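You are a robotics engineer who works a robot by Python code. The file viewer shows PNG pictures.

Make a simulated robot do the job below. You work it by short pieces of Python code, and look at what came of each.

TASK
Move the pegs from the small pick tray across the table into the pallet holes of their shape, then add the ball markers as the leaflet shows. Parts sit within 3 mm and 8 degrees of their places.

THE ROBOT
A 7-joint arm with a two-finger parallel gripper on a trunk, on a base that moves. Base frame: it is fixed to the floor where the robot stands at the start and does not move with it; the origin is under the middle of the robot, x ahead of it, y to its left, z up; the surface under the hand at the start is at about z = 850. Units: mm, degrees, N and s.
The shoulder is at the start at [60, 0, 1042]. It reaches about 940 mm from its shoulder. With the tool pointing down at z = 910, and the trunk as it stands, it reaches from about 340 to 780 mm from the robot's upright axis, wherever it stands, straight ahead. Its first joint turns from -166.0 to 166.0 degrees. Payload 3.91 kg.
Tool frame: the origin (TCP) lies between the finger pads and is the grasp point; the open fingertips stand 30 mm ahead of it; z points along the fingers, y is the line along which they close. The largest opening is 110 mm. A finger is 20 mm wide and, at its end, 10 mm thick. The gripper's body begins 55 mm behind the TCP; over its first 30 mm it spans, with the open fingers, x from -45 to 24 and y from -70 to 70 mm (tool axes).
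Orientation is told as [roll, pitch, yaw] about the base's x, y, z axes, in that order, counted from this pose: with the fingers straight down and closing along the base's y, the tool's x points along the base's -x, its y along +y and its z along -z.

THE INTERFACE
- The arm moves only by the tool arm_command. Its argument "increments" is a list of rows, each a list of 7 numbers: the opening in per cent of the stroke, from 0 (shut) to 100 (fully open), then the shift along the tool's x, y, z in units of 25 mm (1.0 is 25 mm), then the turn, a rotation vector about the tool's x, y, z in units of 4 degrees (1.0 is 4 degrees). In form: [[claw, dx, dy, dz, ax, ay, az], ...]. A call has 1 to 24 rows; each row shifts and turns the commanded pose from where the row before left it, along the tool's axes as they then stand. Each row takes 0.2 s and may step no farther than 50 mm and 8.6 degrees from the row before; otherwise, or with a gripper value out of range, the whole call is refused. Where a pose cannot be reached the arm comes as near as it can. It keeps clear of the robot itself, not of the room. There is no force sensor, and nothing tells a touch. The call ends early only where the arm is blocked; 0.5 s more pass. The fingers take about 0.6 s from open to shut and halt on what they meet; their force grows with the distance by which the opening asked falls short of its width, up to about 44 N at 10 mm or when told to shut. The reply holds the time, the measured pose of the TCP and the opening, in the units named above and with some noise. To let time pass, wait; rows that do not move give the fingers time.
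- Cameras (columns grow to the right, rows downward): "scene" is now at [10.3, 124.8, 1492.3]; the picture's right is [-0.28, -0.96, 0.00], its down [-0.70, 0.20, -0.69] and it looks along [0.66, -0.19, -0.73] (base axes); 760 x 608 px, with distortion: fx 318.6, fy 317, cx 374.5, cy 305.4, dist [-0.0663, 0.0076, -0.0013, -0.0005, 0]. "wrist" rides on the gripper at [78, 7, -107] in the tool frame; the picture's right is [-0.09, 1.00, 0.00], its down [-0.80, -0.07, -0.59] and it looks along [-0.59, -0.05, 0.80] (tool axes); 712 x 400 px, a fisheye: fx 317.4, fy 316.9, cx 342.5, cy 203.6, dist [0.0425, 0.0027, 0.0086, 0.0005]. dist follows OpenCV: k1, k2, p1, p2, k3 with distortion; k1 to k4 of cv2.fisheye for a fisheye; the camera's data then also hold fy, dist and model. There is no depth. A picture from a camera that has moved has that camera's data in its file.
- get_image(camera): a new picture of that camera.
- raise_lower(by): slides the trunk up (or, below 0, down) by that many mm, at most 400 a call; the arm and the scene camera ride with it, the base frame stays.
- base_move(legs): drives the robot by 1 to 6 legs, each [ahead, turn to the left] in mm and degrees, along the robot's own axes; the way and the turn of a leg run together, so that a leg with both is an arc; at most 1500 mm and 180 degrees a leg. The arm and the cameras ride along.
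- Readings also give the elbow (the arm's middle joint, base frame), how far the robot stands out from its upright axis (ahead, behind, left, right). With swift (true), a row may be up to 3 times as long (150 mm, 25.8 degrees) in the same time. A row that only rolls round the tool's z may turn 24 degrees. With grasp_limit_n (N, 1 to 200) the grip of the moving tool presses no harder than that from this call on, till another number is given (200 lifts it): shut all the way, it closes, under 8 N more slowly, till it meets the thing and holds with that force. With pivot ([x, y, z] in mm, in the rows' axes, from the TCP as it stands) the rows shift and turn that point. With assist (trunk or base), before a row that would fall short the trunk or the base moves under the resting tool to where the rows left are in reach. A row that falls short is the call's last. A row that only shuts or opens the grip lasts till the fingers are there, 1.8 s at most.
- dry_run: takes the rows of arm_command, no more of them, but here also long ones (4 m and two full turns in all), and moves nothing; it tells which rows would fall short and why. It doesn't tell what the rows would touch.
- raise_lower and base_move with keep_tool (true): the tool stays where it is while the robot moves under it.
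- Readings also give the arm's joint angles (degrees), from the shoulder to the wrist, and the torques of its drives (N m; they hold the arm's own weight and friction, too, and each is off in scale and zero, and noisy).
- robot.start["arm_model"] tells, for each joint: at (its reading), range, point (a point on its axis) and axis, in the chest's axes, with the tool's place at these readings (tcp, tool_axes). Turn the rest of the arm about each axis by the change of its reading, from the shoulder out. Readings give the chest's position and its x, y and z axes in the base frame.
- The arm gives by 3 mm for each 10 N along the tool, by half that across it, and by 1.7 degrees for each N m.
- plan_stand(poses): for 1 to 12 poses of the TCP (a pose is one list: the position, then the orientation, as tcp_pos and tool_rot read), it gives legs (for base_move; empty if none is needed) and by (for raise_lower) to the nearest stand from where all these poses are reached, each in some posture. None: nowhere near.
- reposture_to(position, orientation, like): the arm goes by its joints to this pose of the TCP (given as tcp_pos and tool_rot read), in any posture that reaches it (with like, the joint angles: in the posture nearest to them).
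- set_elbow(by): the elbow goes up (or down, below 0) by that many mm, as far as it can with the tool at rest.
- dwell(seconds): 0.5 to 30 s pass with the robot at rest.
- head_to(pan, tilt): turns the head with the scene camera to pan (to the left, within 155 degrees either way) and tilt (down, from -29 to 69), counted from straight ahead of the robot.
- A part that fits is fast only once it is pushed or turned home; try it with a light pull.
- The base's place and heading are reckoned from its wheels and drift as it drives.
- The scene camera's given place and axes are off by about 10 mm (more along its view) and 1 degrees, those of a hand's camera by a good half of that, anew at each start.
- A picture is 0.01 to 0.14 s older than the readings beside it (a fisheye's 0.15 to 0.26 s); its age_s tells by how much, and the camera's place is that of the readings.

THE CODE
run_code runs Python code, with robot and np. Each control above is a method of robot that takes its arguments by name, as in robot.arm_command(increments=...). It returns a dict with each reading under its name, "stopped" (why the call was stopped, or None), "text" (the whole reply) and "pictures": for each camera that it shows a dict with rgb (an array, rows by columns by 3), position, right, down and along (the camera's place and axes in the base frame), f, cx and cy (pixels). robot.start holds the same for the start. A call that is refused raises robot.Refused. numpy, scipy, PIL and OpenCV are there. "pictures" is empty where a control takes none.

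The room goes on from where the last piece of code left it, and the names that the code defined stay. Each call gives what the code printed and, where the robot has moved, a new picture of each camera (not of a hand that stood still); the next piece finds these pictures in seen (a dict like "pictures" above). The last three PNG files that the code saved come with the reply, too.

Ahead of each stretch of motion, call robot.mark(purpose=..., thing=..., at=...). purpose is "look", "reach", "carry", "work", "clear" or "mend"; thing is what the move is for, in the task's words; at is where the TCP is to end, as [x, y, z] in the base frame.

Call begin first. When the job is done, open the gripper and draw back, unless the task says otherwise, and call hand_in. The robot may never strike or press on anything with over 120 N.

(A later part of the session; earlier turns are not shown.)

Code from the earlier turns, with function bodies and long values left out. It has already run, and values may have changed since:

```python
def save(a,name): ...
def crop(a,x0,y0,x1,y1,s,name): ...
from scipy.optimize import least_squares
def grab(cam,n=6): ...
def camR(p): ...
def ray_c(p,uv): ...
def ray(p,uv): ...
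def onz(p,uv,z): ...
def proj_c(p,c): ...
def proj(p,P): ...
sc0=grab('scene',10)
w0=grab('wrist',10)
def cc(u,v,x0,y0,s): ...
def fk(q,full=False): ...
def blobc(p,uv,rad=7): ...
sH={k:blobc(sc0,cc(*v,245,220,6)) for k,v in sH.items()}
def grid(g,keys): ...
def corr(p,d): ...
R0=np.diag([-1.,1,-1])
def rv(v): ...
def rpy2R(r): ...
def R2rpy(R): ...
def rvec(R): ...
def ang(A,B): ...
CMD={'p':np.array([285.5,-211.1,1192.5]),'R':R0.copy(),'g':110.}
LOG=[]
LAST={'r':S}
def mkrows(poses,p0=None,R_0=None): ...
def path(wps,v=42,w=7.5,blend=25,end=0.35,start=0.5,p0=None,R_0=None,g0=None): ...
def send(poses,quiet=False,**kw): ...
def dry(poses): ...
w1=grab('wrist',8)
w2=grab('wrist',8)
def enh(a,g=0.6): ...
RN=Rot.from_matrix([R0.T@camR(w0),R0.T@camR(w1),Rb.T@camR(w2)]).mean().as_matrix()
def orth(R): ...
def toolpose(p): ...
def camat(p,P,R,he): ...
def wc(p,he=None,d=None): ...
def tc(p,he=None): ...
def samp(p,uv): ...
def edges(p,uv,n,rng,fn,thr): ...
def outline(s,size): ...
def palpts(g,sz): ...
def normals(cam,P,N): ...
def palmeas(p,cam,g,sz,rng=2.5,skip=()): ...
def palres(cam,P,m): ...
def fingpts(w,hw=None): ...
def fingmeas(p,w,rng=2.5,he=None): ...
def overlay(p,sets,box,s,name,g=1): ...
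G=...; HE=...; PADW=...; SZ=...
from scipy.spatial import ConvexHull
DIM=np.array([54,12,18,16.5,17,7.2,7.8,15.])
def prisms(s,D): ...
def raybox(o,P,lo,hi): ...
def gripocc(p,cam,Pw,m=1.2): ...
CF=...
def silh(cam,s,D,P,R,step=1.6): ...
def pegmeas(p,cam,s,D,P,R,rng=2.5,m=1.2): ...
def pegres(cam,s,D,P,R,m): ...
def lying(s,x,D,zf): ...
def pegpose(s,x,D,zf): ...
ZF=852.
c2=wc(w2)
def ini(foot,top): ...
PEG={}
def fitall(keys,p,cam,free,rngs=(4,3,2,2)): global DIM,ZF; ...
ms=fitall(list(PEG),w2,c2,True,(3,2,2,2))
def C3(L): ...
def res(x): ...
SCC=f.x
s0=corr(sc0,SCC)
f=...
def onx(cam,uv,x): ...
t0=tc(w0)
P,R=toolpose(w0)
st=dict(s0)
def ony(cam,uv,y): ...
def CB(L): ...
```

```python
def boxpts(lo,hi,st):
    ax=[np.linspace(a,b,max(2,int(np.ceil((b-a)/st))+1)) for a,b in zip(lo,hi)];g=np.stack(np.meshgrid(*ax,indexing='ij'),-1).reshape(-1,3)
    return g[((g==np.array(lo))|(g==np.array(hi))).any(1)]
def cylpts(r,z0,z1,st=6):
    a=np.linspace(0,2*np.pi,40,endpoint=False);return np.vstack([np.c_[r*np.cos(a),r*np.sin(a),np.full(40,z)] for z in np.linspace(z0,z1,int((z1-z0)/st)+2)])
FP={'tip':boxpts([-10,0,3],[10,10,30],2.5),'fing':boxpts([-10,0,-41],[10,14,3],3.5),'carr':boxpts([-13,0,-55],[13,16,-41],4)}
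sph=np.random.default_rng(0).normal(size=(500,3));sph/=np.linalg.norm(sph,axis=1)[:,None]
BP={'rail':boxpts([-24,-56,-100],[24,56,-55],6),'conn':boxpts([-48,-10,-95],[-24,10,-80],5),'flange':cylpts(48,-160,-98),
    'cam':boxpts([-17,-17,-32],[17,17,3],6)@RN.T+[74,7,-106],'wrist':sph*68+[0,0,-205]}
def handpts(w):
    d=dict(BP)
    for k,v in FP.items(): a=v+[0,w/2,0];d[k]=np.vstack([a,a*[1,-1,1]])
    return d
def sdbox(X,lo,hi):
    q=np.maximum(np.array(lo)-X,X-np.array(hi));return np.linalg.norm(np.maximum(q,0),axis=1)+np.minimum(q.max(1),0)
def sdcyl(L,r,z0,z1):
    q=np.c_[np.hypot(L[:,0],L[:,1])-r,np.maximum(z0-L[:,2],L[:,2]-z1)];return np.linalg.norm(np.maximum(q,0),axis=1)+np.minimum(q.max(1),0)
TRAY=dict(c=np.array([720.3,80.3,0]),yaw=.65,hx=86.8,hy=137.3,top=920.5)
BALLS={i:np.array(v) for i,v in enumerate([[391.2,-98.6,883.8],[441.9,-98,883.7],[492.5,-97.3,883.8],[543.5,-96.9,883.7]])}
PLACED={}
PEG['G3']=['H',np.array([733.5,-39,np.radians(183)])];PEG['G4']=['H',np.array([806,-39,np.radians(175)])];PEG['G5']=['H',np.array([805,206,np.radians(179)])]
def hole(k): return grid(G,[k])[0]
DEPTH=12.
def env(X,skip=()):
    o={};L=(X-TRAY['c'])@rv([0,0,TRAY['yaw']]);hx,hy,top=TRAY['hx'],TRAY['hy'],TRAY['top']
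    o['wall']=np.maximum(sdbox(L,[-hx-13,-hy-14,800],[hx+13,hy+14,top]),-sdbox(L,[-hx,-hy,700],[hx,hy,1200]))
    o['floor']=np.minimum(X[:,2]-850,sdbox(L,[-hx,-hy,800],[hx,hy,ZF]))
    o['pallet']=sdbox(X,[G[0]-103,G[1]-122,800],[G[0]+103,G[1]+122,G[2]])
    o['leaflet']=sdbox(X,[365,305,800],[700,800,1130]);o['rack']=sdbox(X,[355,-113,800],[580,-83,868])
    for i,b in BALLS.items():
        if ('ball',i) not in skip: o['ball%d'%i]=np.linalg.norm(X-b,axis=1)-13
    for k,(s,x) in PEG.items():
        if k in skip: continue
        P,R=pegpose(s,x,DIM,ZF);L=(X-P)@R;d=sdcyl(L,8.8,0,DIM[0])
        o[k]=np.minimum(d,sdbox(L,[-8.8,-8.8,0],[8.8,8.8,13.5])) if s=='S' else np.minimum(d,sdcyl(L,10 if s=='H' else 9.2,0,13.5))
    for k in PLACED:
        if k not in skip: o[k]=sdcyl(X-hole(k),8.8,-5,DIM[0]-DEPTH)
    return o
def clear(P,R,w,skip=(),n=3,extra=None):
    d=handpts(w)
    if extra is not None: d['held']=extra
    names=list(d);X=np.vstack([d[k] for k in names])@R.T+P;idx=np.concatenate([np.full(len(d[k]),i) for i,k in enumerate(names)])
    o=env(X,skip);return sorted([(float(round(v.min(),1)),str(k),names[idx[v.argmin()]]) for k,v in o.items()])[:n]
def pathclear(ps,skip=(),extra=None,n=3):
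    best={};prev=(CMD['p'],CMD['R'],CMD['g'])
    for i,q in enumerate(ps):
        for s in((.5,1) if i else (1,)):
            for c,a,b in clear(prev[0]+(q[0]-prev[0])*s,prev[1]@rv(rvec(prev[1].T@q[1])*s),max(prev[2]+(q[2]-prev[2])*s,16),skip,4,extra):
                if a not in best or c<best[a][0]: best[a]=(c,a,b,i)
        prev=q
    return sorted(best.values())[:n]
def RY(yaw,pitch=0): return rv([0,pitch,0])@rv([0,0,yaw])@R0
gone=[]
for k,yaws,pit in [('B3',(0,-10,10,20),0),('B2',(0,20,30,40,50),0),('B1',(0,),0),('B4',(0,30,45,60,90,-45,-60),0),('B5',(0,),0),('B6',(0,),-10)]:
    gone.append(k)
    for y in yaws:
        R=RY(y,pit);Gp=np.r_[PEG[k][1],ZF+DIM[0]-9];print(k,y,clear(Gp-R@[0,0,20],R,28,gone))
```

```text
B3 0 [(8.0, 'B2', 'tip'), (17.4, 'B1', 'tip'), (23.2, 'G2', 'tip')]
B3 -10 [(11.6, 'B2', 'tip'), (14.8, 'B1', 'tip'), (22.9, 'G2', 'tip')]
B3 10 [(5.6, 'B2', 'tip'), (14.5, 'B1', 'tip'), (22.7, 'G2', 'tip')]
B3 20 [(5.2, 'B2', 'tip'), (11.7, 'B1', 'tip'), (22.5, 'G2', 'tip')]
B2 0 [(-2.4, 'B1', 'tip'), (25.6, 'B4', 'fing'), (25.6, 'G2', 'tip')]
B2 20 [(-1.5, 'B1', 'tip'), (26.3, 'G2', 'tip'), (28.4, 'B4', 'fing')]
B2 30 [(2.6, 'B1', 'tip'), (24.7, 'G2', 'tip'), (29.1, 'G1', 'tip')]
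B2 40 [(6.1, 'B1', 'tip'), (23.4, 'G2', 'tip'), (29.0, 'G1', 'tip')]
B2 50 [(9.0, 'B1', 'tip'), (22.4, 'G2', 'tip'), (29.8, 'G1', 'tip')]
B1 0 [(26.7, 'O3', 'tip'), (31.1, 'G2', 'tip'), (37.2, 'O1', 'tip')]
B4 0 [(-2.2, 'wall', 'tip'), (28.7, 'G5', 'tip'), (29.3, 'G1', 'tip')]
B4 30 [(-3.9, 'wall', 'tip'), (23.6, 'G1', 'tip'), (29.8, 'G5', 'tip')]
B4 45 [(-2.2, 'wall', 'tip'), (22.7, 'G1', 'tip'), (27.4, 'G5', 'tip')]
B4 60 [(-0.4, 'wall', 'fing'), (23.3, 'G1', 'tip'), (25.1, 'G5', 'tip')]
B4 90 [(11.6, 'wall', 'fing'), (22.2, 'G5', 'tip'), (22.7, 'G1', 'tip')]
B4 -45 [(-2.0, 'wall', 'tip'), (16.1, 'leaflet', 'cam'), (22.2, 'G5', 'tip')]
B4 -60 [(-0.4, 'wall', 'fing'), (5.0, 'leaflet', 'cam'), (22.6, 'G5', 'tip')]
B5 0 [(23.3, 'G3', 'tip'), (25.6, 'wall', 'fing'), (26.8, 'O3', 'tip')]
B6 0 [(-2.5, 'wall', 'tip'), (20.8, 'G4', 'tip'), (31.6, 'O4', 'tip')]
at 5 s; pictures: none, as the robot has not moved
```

```python
PICS=[w0,w1,w2]
def look(n=6,w=None):
    p=grab('wrist',n);p['w']=LAST['r']['gripper_width'] if w is None else w;p['cp']=CMD['p'].copy();p['cR']=CMD['R'].copy();p['log']=len(LOG)-1;PICS.append(p)
    P,R=toolpose(p);print('cam-derived tcp - cmd',P-CMD['p'],rvec(R@CMD['R'].T));return p
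def refit(p,k,rngs=(4,3,2,2),cam=None):
    cam=wc(p) if cam is None else cam;s,x=PEG[k];x=x.copy()
    for rng in rngs:
        m=pegmeas(p,cam,s,DIM,*pegpose(s,x,DIM,ZF),rng);x0=np.r_[x,0]
        f=least_squares(lambda y:np.r_[(pegres(cam,s,DIM,*pegpose(s,y[:-1],DIM,ZF),m)+y[-1])/.35,y[-1]],x0,loss='cauchy');x=f.x[:-1]
    print(k,x[:2],np.degrees(x[2:]),'shift',x[:2]-PEG[k][1][:2],np.degrees(x[2:]-PEG[k][1][2:]),'n',len(m['e']),'of',len(m['all']),'res',round(np.median(abs(f.fun))*.35,2),'bias',round(f.x[-1],2));return x,m
robot.mark(purpose='reach',thing='blue round peg',at=[723.3,105.4,922])
ps=path([(np.r_[PEG['B3'][1],958],R0,30)],v=25,w=4);print(len(ps),pathclear(ps));send(ps)
p=look();w3=p
mm={}
for k in('B3','B2','B1','B4','B5','O3','O4','O5','G2'):
    try: x,mm[k]=refit(p,k)
    except Exception as e: print(k,e)
overlay(p,[(m['all'],(255,255,255)) for m in mm.values()]+[(proj(tc(p),fingpts(p['w'])[0]),(255,0,0))],(130,0,560,270),3.5,'a.png',.8)
```

```text
4 [(17.1, 'B3', 'tip', 3), (17.6, 'B2', 'tip', 3), (24.0, 'B1', 'tip', 3)]
t 6.2 cmd [723.27 105.37 958.  ] [0. 0. 0.] meas [723.6, 104.9, 958.2] [-0.1, 0.0, 0.0] w 30.1 q [-13.0, 53.7, -8.8, 55.0, 7.3, 71.8, 5.4] chest [-0.0, 0.7, 1041.9]
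cam-derived tcp - cmd [ 0.75 -0.72  0.06] [-0.02 -0.12 -0.  ]
B3 [720.23 108.17] [] shift [-3.04  2.8 ] [] n 52 of 61 res 0.21 bias 0.35
B2 [695.   139.13] [] shift [-2.89  3.  ] [] n 52 of 58 res 0.12 bias 0.34
B1 [687.81 108.36] [] shift [-3.06  2.66] [] n 47 of 52 res 0.33 bias 0.24
B4 [715.37 199.24] [] shift [-2.61  3.62] [] n 71 of 72 res 0.22 bias 0.22
B5 [702.82  -1.06] [] shift [-2.81  2.43] [] n 76 of 76 res 0.14 bias 0.03
O3 [711.    64.09] [-138.32] shift [-2.56  2.83] [-0.2] n 104 of 104 res 0.17 bias 0.2
O4 [759.12  50.53] [-88.33] shift [-2.02  2.59] [-0.17] n 84 of 101 res 0.15 bias -0.08
O5 [747.36 114.97] [-58.09] shift [-2.35  3.2 ] [0.32] n 46 of 102 res 0.06 bias 0.12
G2 [723.94 145.64] [-0.82] shift [2.26 3.38] [-0.73] n 36 of 96 res 0.16 bias 0.11
at 6 s; pictures: scene, wrist, a.png
```

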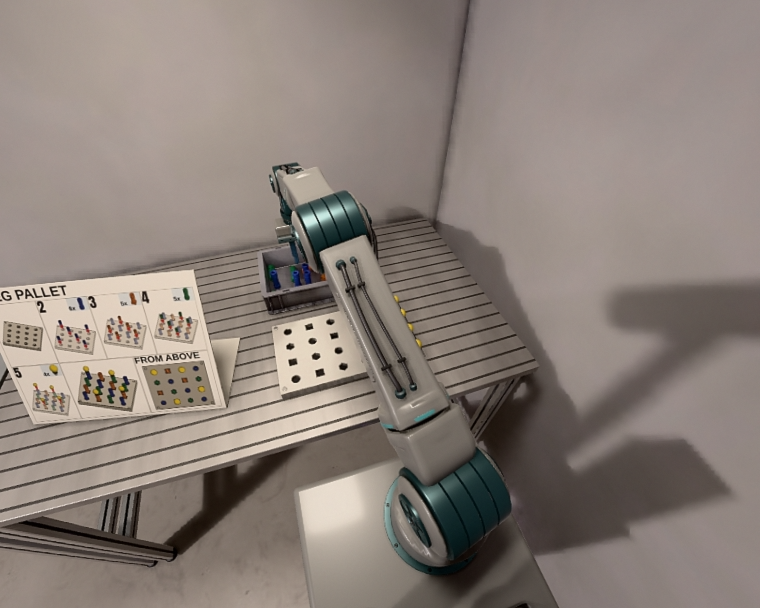

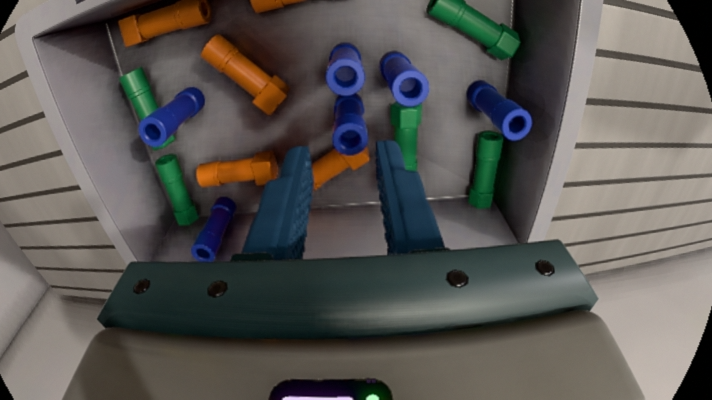

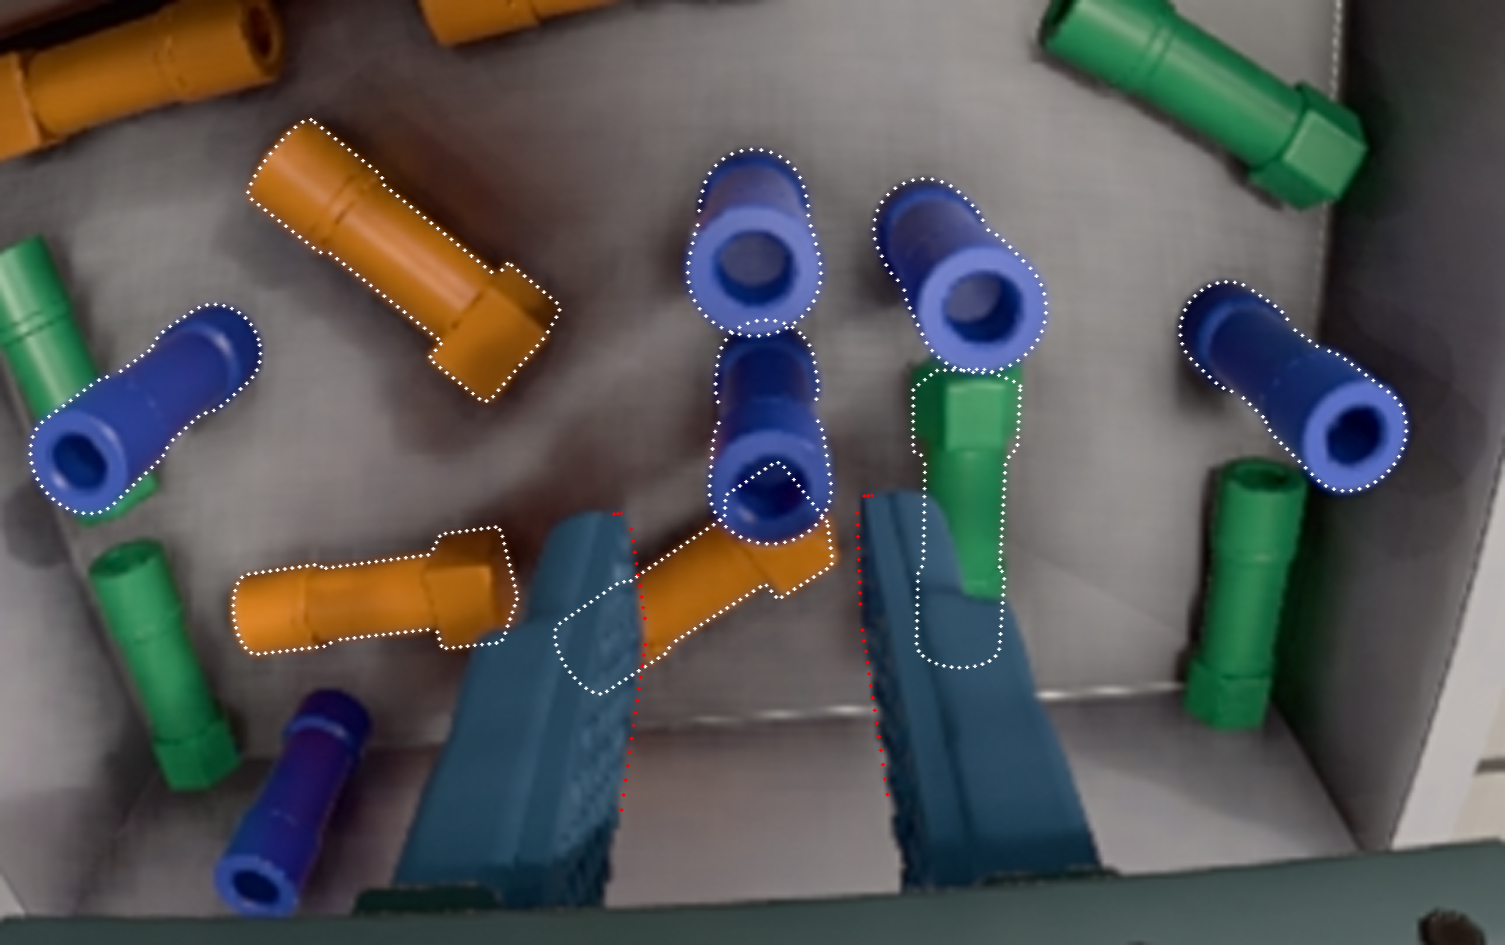

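```python
import time
print(w3['age_s'],w2['age_s'],w1['age_s'])
p=look();print(p['age_s'],p['position']-w3['position'],np.abs(p['f32']-w3['f32']).mean())
for k in('B3','B2','B1','B4','B5','O3','O4'): refit(p,k)
q=dict(seen['wrist']);q['f32']=q['rgb'].astype(np.float32);q['w']=30.1;print(q['position'],q['age_s'])
for k in('B4','B5'): refit(q,k)
w4=p
```

```text
0.256 0.259 0.237
cam-derived tcp - cmd [ 0.75 -0.72  0.06] [-0.02 -0.12 -0.  ]
0.256 [0. 0. 0.] 1.0705761
B3 [720.23 108.18] [] shift [-3.04  2.81] [] n 52 of 61 res 0.21 bias 0.35
B2 [694.99 139.12] [] shift [-2.9  3. ] [] n 51 of 58 res 0.15 bias 0.35
B1 [687.8  108.36] [] shift [-3.07  2.66] [] n 47 of 52 res 0.28 bias 0.26
B4 [715.37 199.25] [] shift [-2.61  3.63] [] n 71 of 72 res 0.2 bias 0.23
B5 [702.82  -1.06] [] shift [-2.81  2.43] [] n 76 of 76 res 0.16 bias 0.04
O3 [710.98  64.08] [-138.3] shift [-2.58  2.82] [-0.19] n 104 of 104 res 0.15 bias 0.2
O4 [759.08  50.6 ] [-88.28] shift [-2.06  2.67] [-0.12] n 84 of 101 res 0.15 bias -0.06
[ 645.8  111.7 1064.9] 0.256
B4 [715.37 199.25] [] shift [-2.62  3.63] [] n 71 of 72 res 0.22 bias 0.2
B5 [702.82  -1.05] [] shift [-2.82  2.44] [] n 76 of 76 res 0.13 bias 0.04
at 6 s; pictures: none, as the robot has not moved
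```

```python
r=robot.dwell(seconds=0.5);print(r['time_s'],r['tcp_pos'],r['tool_rot'],r['joint angles']);LAST['r']=r
p=look();print(p['age_s'],p['position']-w3['position'],np.abs(p['f32']-w3['f32']).mean())
for k in('B3','B2','B1','B4','B5','O3','O4'): refit(p,k)
w5=p
```

```text
6.7 [723.9, 104.7, 957.9] [-0.1, 0.0, 0.0] [-12.9, 53.7, -8.7, 54.9, 7.3, 71.8, 5.4]
cam-derived tcp - cmd [ 1.11 -0.91 -0.27] [-0.01 -0.09 -0.02]
0.231 [ 0.4 -0.2 -0.3] 4.602545
B3 [720.   106.69] [] shift [-3.26  1.32] [] n 50 of 61 res 0.1 bias 0.36
B2 [694.91 137.62] [] shift [-2.98  1.49] [] n 53 of 57 res 0.18 bias 0.36
B1 [687.71 106.87] [] shift [-3.16  1.17] [] n 48 of 52 res 0.25 bias 0.34
B4 [715.16 197.64] [] shift [-2.83  2.02] [] n 70 of 72 res 0.14 bias 0.24
B5 [702.49  -2.2 ] [] shift [-3.15  1.29] [] n 76 of 76 res 0.18 bias 0.01
O3 [710.58  62.9 ] [-138.2] shift [-2.98  1.64] [-0.09] n 103 of 104 res 0.18 bias 0.18
O4 [758.16  49.59] [-88.21] shift [-2.99  1.66] [-0.05] n 85 of 101 res 0.14 bias -0.15
at 7 s; pictures: scene, wrist
```

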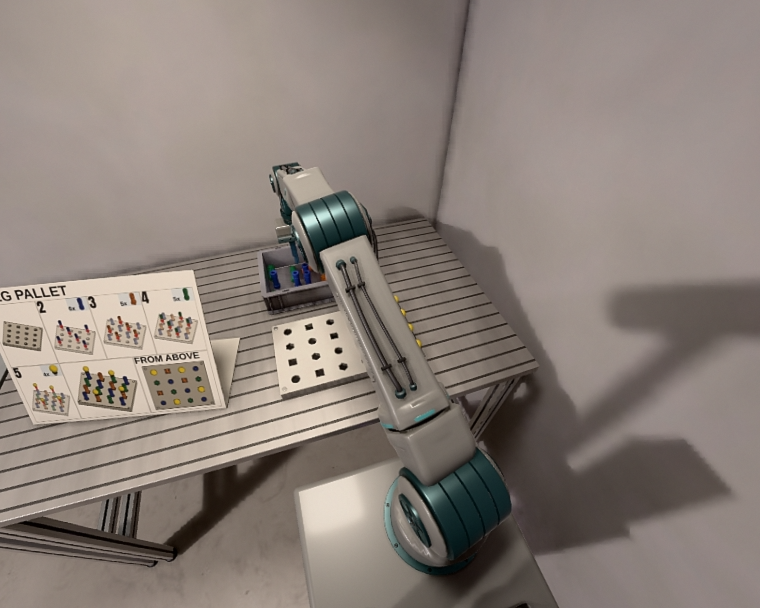

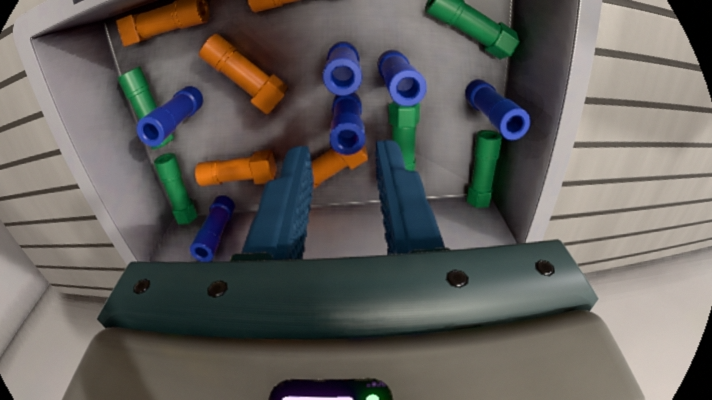

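```python
sh=np.array([-3.1,1.4])
for k in PEG: PEG[k][1][:2]+=sh
TRAY['c'][:2]+=sh
ms=fitall(['B1','B2','B3','B4','B5','B6','O3','O4','O5','G1','G2','G3','G4','G5'],w5,wc(w5),False,(6,4,3,2))
for k in ms: print(k,PEG[k][1][:2],np.degrees(PEG[k][1][2:]),len(ms[k]['e']),len(ms[k]['all']))
overlay(w5,[(m['all'],(255,255,255)) for m in ms.values()],(100,0,560,270),3.3,'a.png',.8)
OFF={'p':np.array([1.1,-.9,-.3]),'r':np.array([0,-.09,0.])}
def tocmd(P,R): return np.array(P,float)-OFF['p'],rv(-OFF['r'])@R
def hold(n,g=None): return [(CMD['p'].copy(),CMD['R'].copy(),CMD['g'] if g is None else g)]*n
def tail(ps,n,g=None): return ps+[(ps[-1][0],ps[-1][1],ps[-1][2] if g is None else g)]*n
def look(n=5,w=None,upd=True):
    p=grab('wrist',n);p['w']=LAST['r']['gripper_width'] if w is None else w;p['cp']=CMD['p'].copy();p['cR']=CMD['R'].copy();p['log']=len(LOG)-1;PICS.append(p)
    P,R=toolpose(p);d=P-CMD['p'];e=rvec(R@CMD['R'].T);print('off',d,e)
    if upd: OFF['p']=d;OFF['r']=e
    return p
T=np.r_[PEG['B3'][1],922]
robot.mark(purpose='reach',thing='blue round peg',at=T.tolist())
ps=path([(*tocmd(T+[0,0,22],R0),30),(*tocmd(T,R0),28)],v=16);print(len(ps),pathclear(ps))
send(tail(tail(ps,1),1,0),grasp_limit_n=25)
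p=look();w6=p
x,m=refit(p,'B3');overlay(p,[(m['all'],(255,255,255))],(240,40,450,270),4,'b.png',.8)
for k in('B2','B1','B4','B5','O3','O4'): refit(p,k)
```

```text
[58.43 13.68 18.65 17.76 17.71  7.84  8.91 16.76] 853.6506291180702 0.2039425530759952 [0. 0. 0. 0. 0. 0. 0. 0. 0.]
B1 [687.92 106.89] [] 48 52
B2 [695.12 137.69] [] 57 57
B3 [720.23 106.71] [] 51 61
B4 [715.12 197.69] [] 70 72
B5 [702.49  -2.2 ] [] 76 76
B6 [795.61  -2.41] [] 64 83
O3 [710.58  62.83] [-138.21] 103 104
O4 [758.21  49.64] [-88.29] 85 101
O5 [746.8  113.67] [-58.52] 45 102
G1 [681.1 213.9] [-118.4] 72 94
G2 [719.2  144.32] [-1.11] 40 95
G3 [729.56 -31.63] [189.13] 68 97
G4 [801.14 -37.78] [178.02] 90 92
G5 [802.72 207.62] [180.29] 90 90
4 [(4.3, 'B3', 'tip', 3), (6.2, 'B2', 'tip', 1), (16.2, 'B1', 'tip', 3)]
t 9.0 cmd [719.13 107.61 922.3 ] [0.   0.09 0.  ] meas [719.8, 107.4, 921.2] [-0.2, 0.1, 0.0] w 16.9 q [-13.4, 54.8, -8.5, 58.8, 7.4, 67.0, 5.5] chest [0.1, 0.7, 1041.9]
off [ 0.82  1.01 -0.52] [-0.18 -0.06  0.11]
B3 [720.67 107.99] [] shift [0.44 1.29] [] n 20 of 70 res 0.2 bias 0.6
B2 [695.57 138.73] [] shift [0.45 1.04] [] n 58 of 62 res 0.15 bias 0.56
B1 [688.42 107.89] [] shift [0.5 1. ] [] n 47 of 59 res 0.22 bias 0.63
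B4 [715.76 198.93] [] shift [0.64 1.24] [] n 78 of 78 res 0.16 bias 0.42
B5 [703.64  -1.77] [] shift [1.16 0.43] [] n 81 of 81 res 0.21 bias 0.11
O3 [711.39  63.71] [-137.92] shift [0.81 0.89] [0.29] n 100 of 105 res 0.15 bias 0.23
O4 [759.18  50.49] [-87.87] shift [0.97 0.85] [0.42] n 99 of 99 res 0.2 bias 0.01
at 9 s; pictures: scene, wrist, a.png, b.png
```

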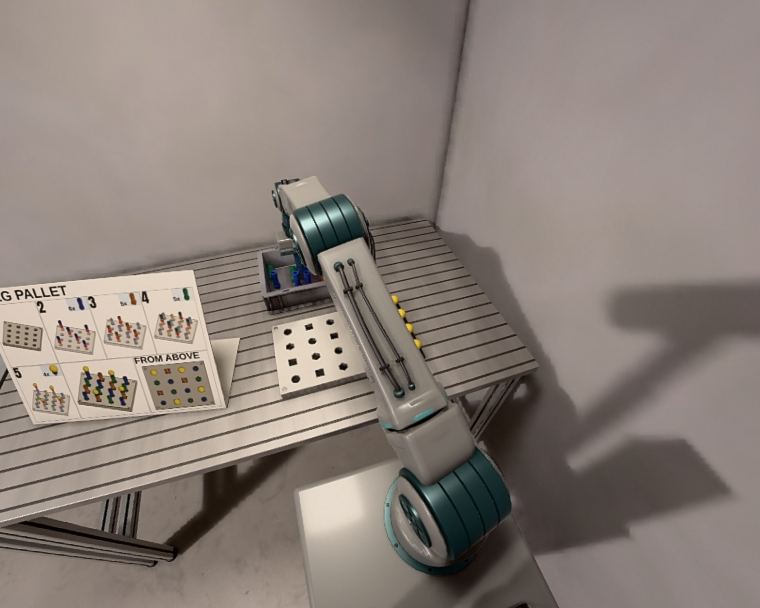

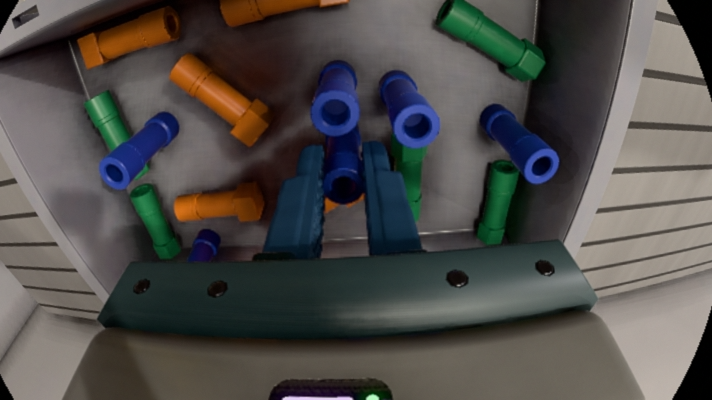

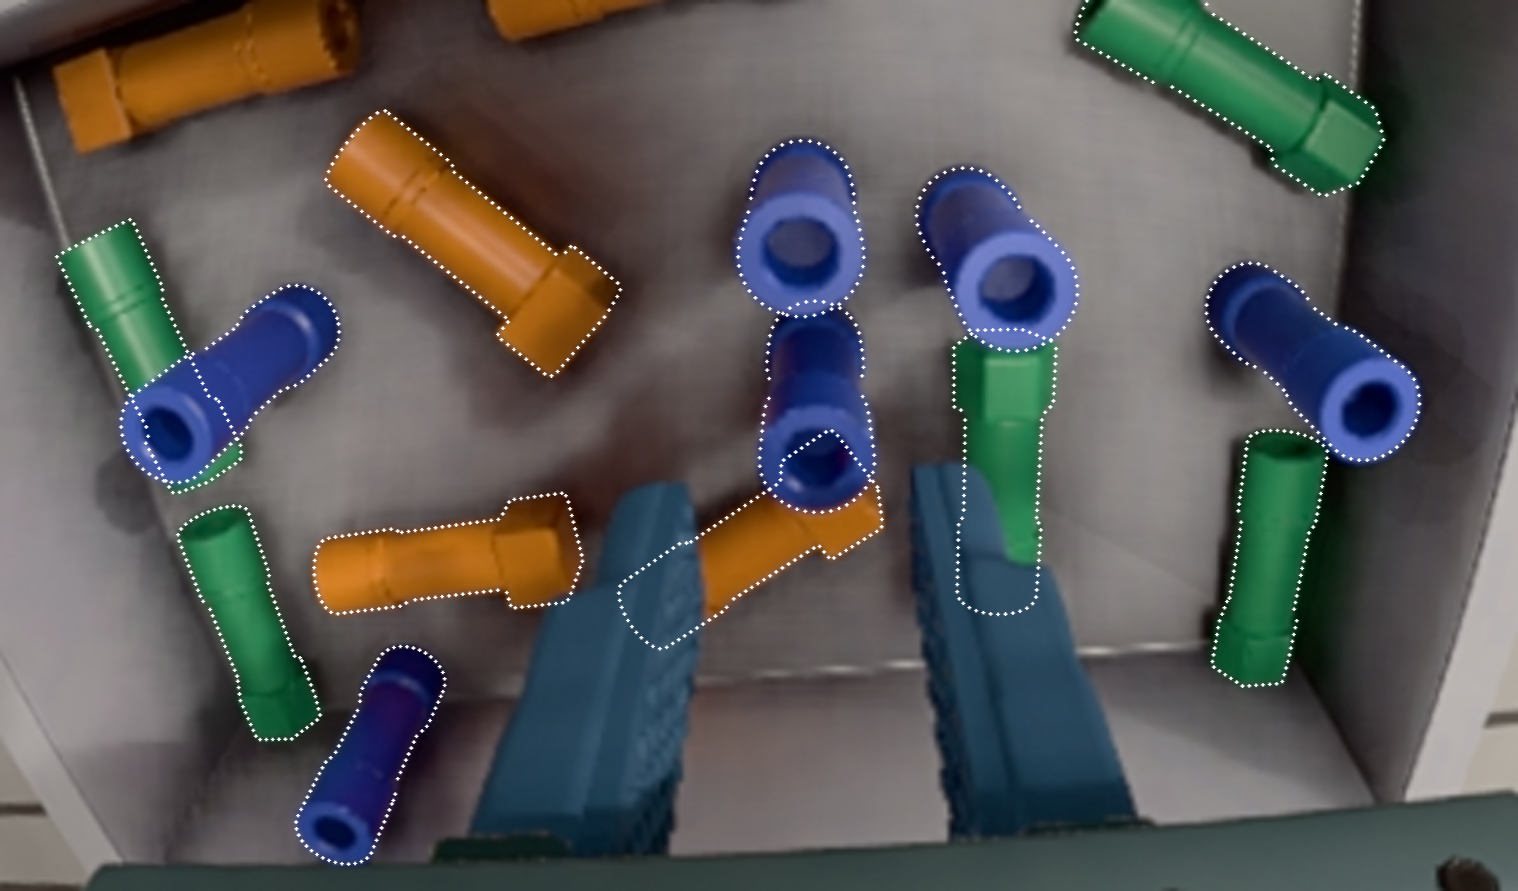

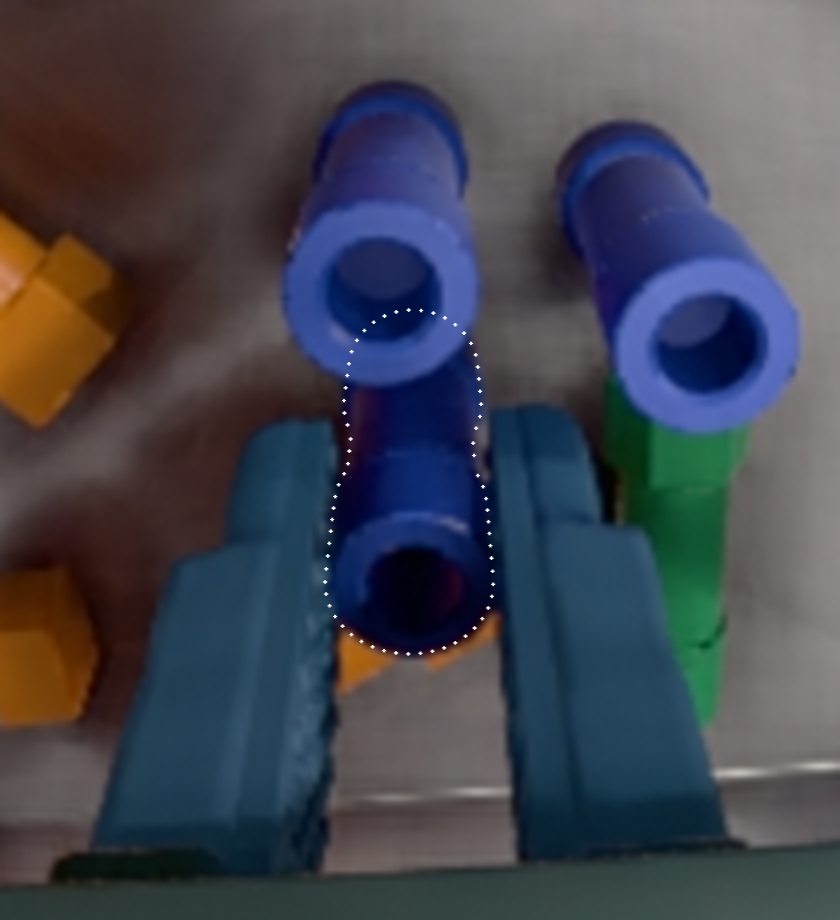

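```python
def heldpts(s,Ph,Rh): return cylpts(10 if s!='S' else 12,0,DIM[0],8)@Rh.T+Ph
P,R=toolpose(w6);HELD=dict(s='R',P=np.array([0,0,P[2]-ZF]),R=np.diag([-1.,1,-1]));del PEG['B3']
H=hole((0,3));print(H,HELD)
T=H+[-1,-2,HELD['P'][2]+10]
robot.mark(purpose='carry',thing='blue round peg to its round hole',at=(H+[0,0,HELD['P'][2]-12]).tolist())
c=CMD['p'];ps=path([(c+[0,0,92],R0,0,32),([600,52,1014],R0,0),(T+[0,0,35],R0,0),(T,R0,0,22)],blend=22)
print(len(ps),pathclear([(a,b,17) for a,b,c in ps],extra=heldpts('R',HELD['P'],HELD['R'])[40:],n=5))
send(tail(ps,2));p=look();w7=p
overlay(p,[(proj(wc(p),palpts(G,SZ)[0]),(255,0,0)),(silh(tc(p),'R',DIM,HELD['P'],HELD['R'])[4],(255,255,255))],(240,20,600,270),4,'a.png',.8)
```

```text
[535.22  24.37 864.3 ] {'s': 'R', 'P': array([ 0.  ,  0.  , 68.13]), 'R': array([[-1.,  0.,  0.],
       [ 0.,  1.,  0.],
       [ 0.,  0., -1.]])}
11 [(9.3, 'B2', 'tip', 0), (12.0, 'O5', 'held', 0), (12.3, 'B1', 'held', 0), (17.3, 'pallet', 'held', 10), (20.6, 'G2', 'held', 0)]
t 11.7 cmd [534.22  22.37 942.43] [0. 0. 0.] meas [534.0, 21.8, 941.5] [-0.2, 0.1, 0.0] w 16.5 q [-10.2, 26.2, -9.3, 108.8, 5.5, 45.6, -2.1] chest [0.1, 0.7, 1041.9]
off [ 1.27 -0.45 -0.09] [-0.18  0.06  0.05]
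at 12 s; pictures: scene, wrist, a.png
```

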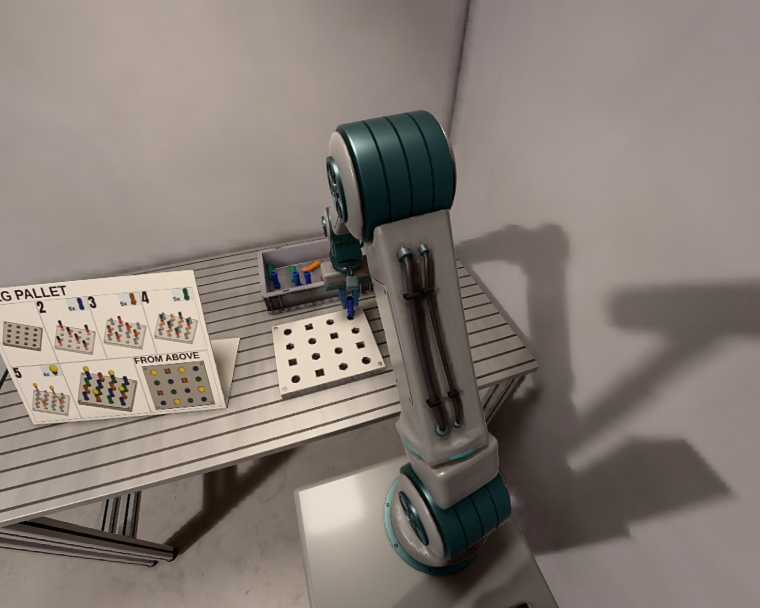

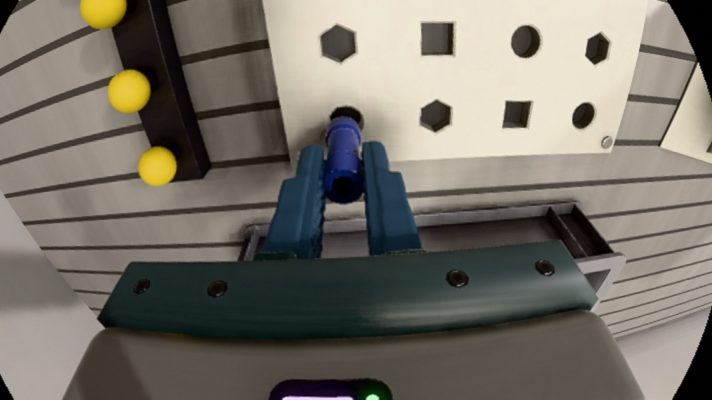

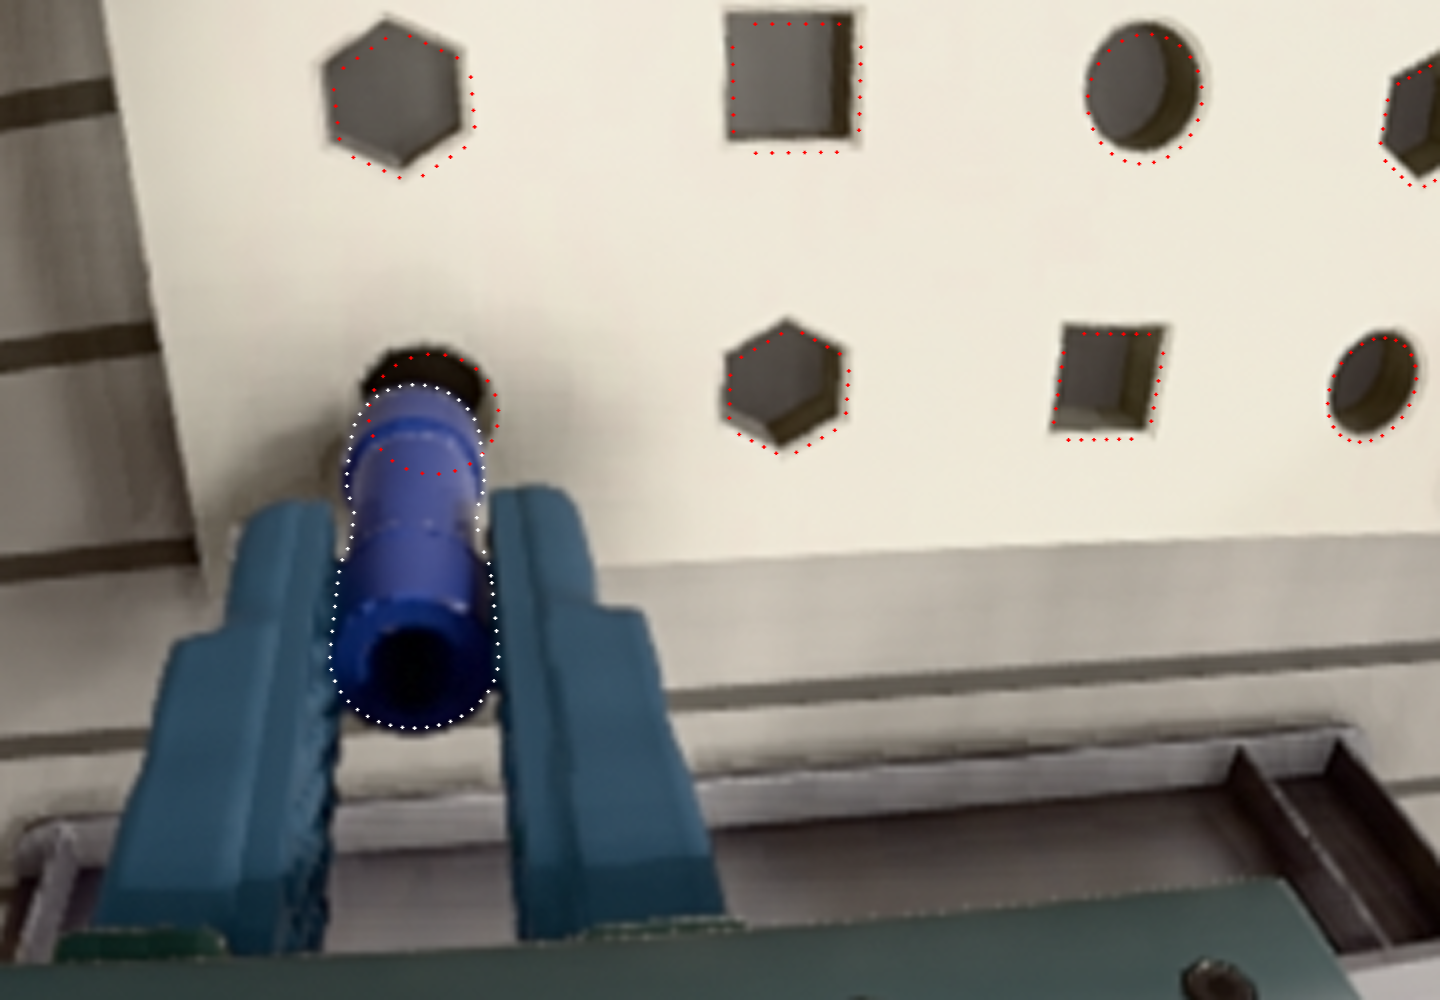

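```python
def palloc(p,d0=None,rngs=(5,3,2,2),sp=(2.,.15),verbose=True,extra_occ=None):
    """tool pose correction d of picture p from the pallet holes"""
    d=np.zeros(6) if d0 is None else d0.copy();P,N=palpts(G,SZ)
    for rng in rngs:
        cam=wc(p,None,d);m=palmeas(p,cam,G,SZ,rng,skip=list(PLACED));k=~gripocc(p,cam,P[m['i']],1.5);m={a:b[k] for a,b in m.items()}
        f=least_squares(lambda x:np.r_[(palres(wc(p,None,x[:6]),P,m)+x[6])/.3,x[:3]/sp[0],x[3:6]/sp[1],x[6]/.5],np.r_[d,0],loss='cauchy');d=f.x[:6]
    p['d']=d;p['pm']=m
    if verbose: print('palloc',d,'bias',round(f.x[6],2),'n',len(m['i']),'res',round(np.median(abs(f.fun))*.3,2),'sd',np.sqrt(np.diag(np.linalg.inv(f.jac.T@f.jac)))[:6])
    return d
for p in(w0,w1,w7): palloc(p,sp=(3,.15))
w0['sig']=(.7,.12);w1['sig']=(4,.2);w7['sig']=(.7,.12)
def BA(pics,fpics,it=2):
    global G,SZ,HE,PADW
    for _ in range(it):
        ms=[]
        for p in pics:
            if 'skip' not in p: p['skip']=list(PLACED)
            cam=wc(p,None,p['d']);m=palmeas(p,cam,G,SZ,2,skip=p['skip']);k=~gripocc(p,cam,palpts(G,SZ)[0][m['i']],1.5);ms.append({a:b[k] for a,b in m.items()})
        fm=[fingmeas(p,p['w'],2) for p in fpics];n=len(pics)
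        def res(x,split=False):
            he=x[9:15];P,_=palpts(x[:6],x[6:9]);D=x[16:].reshape(n,7);r=[]
            for p,m,d in zip(pics,ms,D): r.append((palres(wc(p,he,d[:6]),P,m)+d[6])/.45)
            for m in fm: r.append(palres(tc(w0,he),fingpts(m['w'],x[15])[0],m)/.6)
            if split: return r
            r=[np.sign(a)*np.sqrt(np.log1p(a*a)) for a in r]
            for p,d in zip(pics,D): sg=p.get('sig',(.7,.12));r.append(np.r_[d[:3]/sg[0],d[3:6]/sg[1],d[6]/.3])
            return np.concatenate(r+[he[:3]/4,he[3:]/.5])
        f=least_squares(res,np.r_[G,SZ,HE,PADW,np.concatenate([np.r_[p['d'],0] for p in pics])],x_scale='jac',max_nfev=25);G=f.x[:6].copy();SZ=f.x[6:9].copy();HE=f.x[9:15].copy();PADW=f.x[15]
        for p,d in zip(pics,f.x[16:].reshape(n,7)): p['d']=d[:6].copy();p['b']=d[6]
    sd=np.sqrt(np.diag(np.linalg.inv(f.jac.T@f.jac)))
    print('G',G,np.degrees(G[3]),'SZ',SZ,'HE',HE,PADW,'\nsd',sd[:16]);rr=res(f.x,True)
    for p,a in zip(pics,rr): print(p['d'],round(p['b'],2),len(a),round(np.median(abs(a))*.45,2))
    print([(len(a),float(round(np.median(abs(a))*.6,2))) for a in rr[n:]])
BA([w0,w1,w7],[w0,w1,w5,w7])
```

```text
palloc [ 0.06  0.39  1.1  -0.16 -0.11 -0.06] bias -0.21 n 209 res 0.08 sd [0.84 0.65 1.51 0.14 0.12 0.06]
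palloc [ 0.09 -0.01 -0.03  0.02  0.04  0.  ] bias -0.02 n 357 res 0.16 sd [0.14 0.15 0.08 0.06 0.06 0.02]
palloc [ 1.76  1.56 -1.37 -0.05 -0.12 -0.02] bias -0.12 n 160 res 0.12 sd [0.18 0.11 0.21 0.08 0.13 0.03]
G [462.68 103.65 866.62   0.01  46.26  54.37] 0.6845149660921911 SZ [19.75 18.44 18.79] HE [-6.02 -0.85  4.3   0.28  0.21 -0.38] 9.44408204364799 
sd [0.7  0.76 0.95 0.   0.14 0.17 0.21 0.2  0.2  0.24 0.24 0.2  0.07 0.11 0.07 0.07]
[ 0.07 -0.05  0.02 -0.07 -0.02 -0.02] -0.25 209 0.09
[-1.16 -1.96  1.06  0.04  0.18  0.02] -0.12 357 0.17
[-0.03  0.11 -0.05 -0.03 -0.01 -0.  ] -0.24 160 0.11
[(51, 0.08), (43, 0.12), (16, 0.71), (29, 0.98)]
at 12 s; pictures: none, as the robot has not moved
```

```python
def heldfit(p,sp=(1.5,.6,1.),sr=(.4,.6,.01),rngs=(3,2,2),m_=.3):
    s=HELD['s'];cam=tc(p);P0,R_0=HELD.get('P0',HELD['P']),HELD.get('R0',HELD['R']);HELD['P0'],HELD['R0']=P0,R_0;gp=np.array([0,0,DIM[0]-9])
    def pose(x): R=R_0@rv(x[3:6]);return P0+R_0@(x[:3]+gp)-R@gp,R
    x=HELD.get('x',np.zeros(7)).copy()
    for rng in rngs:
        m=pegmeas(p,cam,s,DIM,*pose(x),rng,m_)
        f=least_squares(lambda x:np.r_[(pegres(cam,s,DIM,*pose(x),m)+x[6])/.4,x[:3]/sp,x[3:6]/sr,x[6]/.5],x,loss='soft_l1');x=f.x
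    HELD['P'],HELD['R']=pose(x);HELD['x']=x;p['hm']=m;p['held']=(s,)+pose(x)
    print('held dx',x,'foot',HELD['P'],'n',len(m['e']),'of',len(m['all']),'res',round(np.median(abs(f.fun))*.4,2))
def truepose(p):
    P,R=toolpose(p);d=p.get('d',np.zeros(6));return P+d[:3],rv(d[3:])@R
def footerr(p,k):
    P,R=truepose(p);F=P+R@HELD['P'];W=R@HELD['R'];e=F-hole(k);yaw=np.degrees(np.arctan2(W[1,0],W[0,0])-G[3]);per={'R':360,'S':90,'H':60}[HELD['s']];yaw=(yaw+per/2)%per-per/2
    tilt=np.degrees(np.cross([0,0,1.],W[:,2]));print('foot - hole',e,'tilt',tilt[:2],'yaw',round(yaw,2));return e,np.r_[tilt[:2],0 if HELD['s']=='R' else yaw]
def align(p,k,h,rot=True):
    """command pose that puts the foot h above hole k"""
    e,r=footerr(p,k);dR=rv(-r) if rot else np.eye(3);Rn=dR@p['cR'];Fc=p['cp']+p['cR']@HELD['P']-e+[0,0,h];return Fc-Rn@HELD['P'],Rn
def showins(p,name='a.png',s=5):
    u=proj(tc(p),HELD['P'])[0];sets=[(silh(tc(p),HELD['s'],DIM,HELD['P'],HELD['R'])[4],(255,255,255))]
    sets.append((proj(wc(p,None,p.get('d')),palpts(G,SZ)[0]),(255,0,0)));overlay(p,sets,(u[0]-110,max(u[1]-90,0),u[0]+130,u[1]+100),s,name,.8)
heldfit(w7);Pn,Rn=align(w7,(0,3),2.5,False)
send(tail(path([(Pn,Rn,0)],v=5),2));p=look();w8=p;palloc(p);heldfit(p);footerr(p,(0,3));showins(p)
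```

```text
held dx [ 0.84 -0.4  -0.16  0.18  0.27  0.   -0.03] foot [-0.6  -0.25 68.28] n 41 of 71 res 0.22
foot - hole [ 2.96 -1.39  7.38] tilt [-0.03  0.32] yaw -0.64
t 12.6 cmd [531.26  23.76 937.55] [0. 0. 0.] meas [531.8, 24.6, 936.7] [-0.2, 0.1, 0.0] w 16.5 q [-10.4, 26.3, -9.2, 109.7, 5.6, 44.6, -1.9] chest [0.1, 0.7, 1041.9]
off [ 0.89  0.26 -0.73] [-0.21  0.08  0.  ]
palloc [ 0.09 -0.4  -0.19 -0.1  -0.1  -0.  ] bias -0.27 n 146 res 0.1 sd [0.16 0.1  0.26 0.09 0.12 0.03]
held dx [ 0.74 -0.39 -0.11  0.05  0.32 -0.    0.06] foot [-0.46 -0.35 68.23] n 39 of 69 res 0.26
foot - hole [-0.3  -0.03  1.78] tilt [-0.27  0.3 ] yaw -0.69
at 13 s; pictures: scene, wrist, a.png
```

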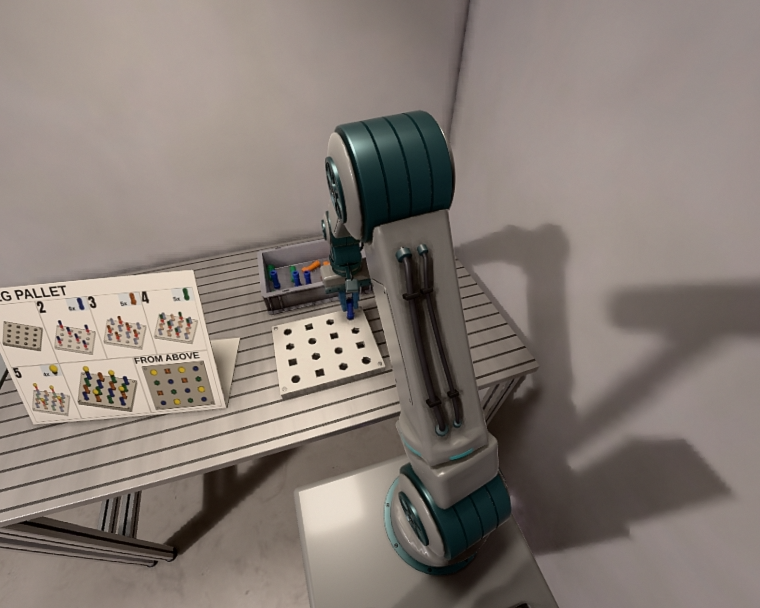

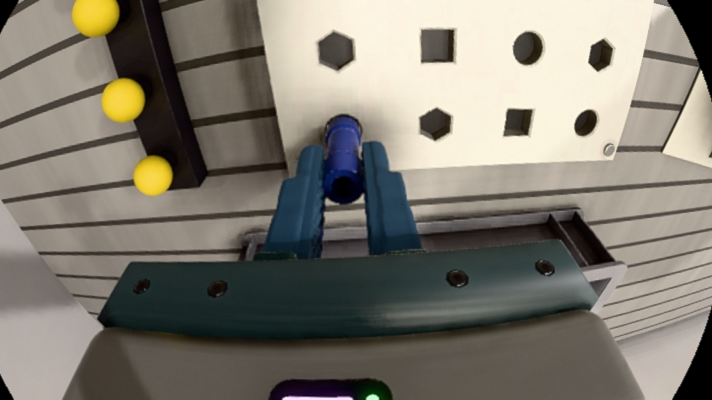

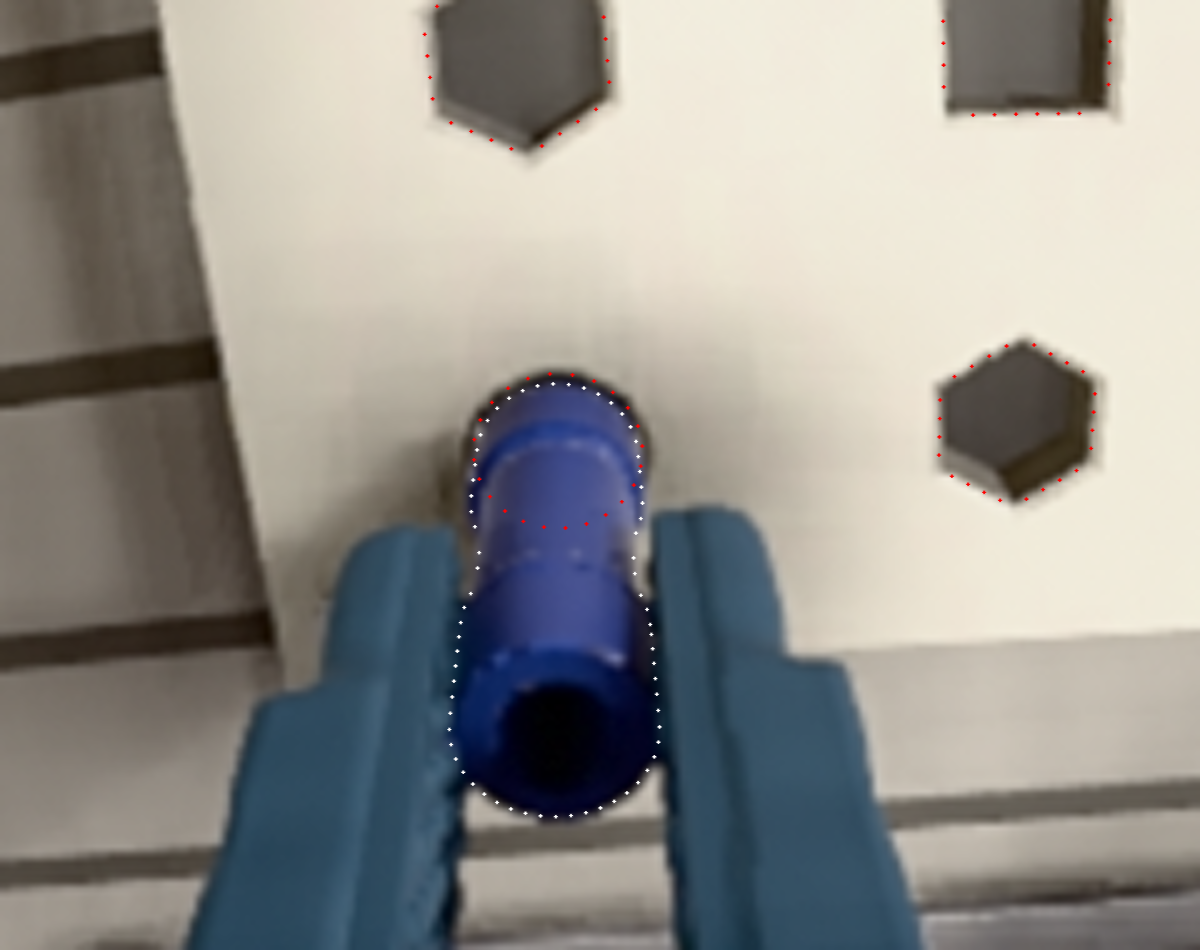

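```python
c=wc(w7,None,w7['d'])
for (u,v),k in [((830,75),(1,2)),((1120,375),(0,1))]:
    print(ony(c,[cc(u,v,240,20,4)],hole(k)[1]+9.1)-hole(k))
tq0=np.array(LAST['r']['joint torques'])
Pn,Rn=align(w8,(0,3),-9,False)
r=send(tail(path([(Pn,Rn,0)],v=4),2));print(tq0,r['joint torques']);p=look();w9=p;palloc(p);heldfit(p);footerr(p,(0,3));showins(p)
```

```text
[[  1.14   9.1  -10.97]]
[[  3.58   9.1  -11.37]]
foot - hole [-0.3  -0.03  1.78] tilt [-0.27  0.3 ] yaw -0.69
t 14.1 cmd [531.57  23.79 926.76] [0. 0. 0.] meas [532.1, 23.0, 926.5] [-0.1, 0.1, 0.0] w 16.5 q [-10.1, 27.4, -9.0, 109.9, 5.9, 43.3, -2.2] chest [-0.0, 0.7, 1041.9]
[  0.02 -17.22  -0.75  -7.01  -0.06   0.14  -0.02] [-0.38, -16.63, -0.92, -7.05, -0.1, -0.02, -0.01]
off [ 1.96 -1.13  0.92] [-0.13  0.1   0.08]
palloc [-0.25  0.5  -1.72 -0.06 -0.1  -0.05] bias -0.28 n 142 res 0.11 sd [0.13 0.08 0.22 0.08 0.11 0.03]
held dx [ 1.09 -0.38 -0.33  0.14 -1.33 -0.   -0.19] foot [-2.23 -0.26 68.44] n 38 of 68 res 0.25
foot - hole [ 2.48 -0.25 -9.1 ] tilt [-0.05 -1.33] yaw -0.66
at 14 s; pictures: scene, wrist, a.png
```

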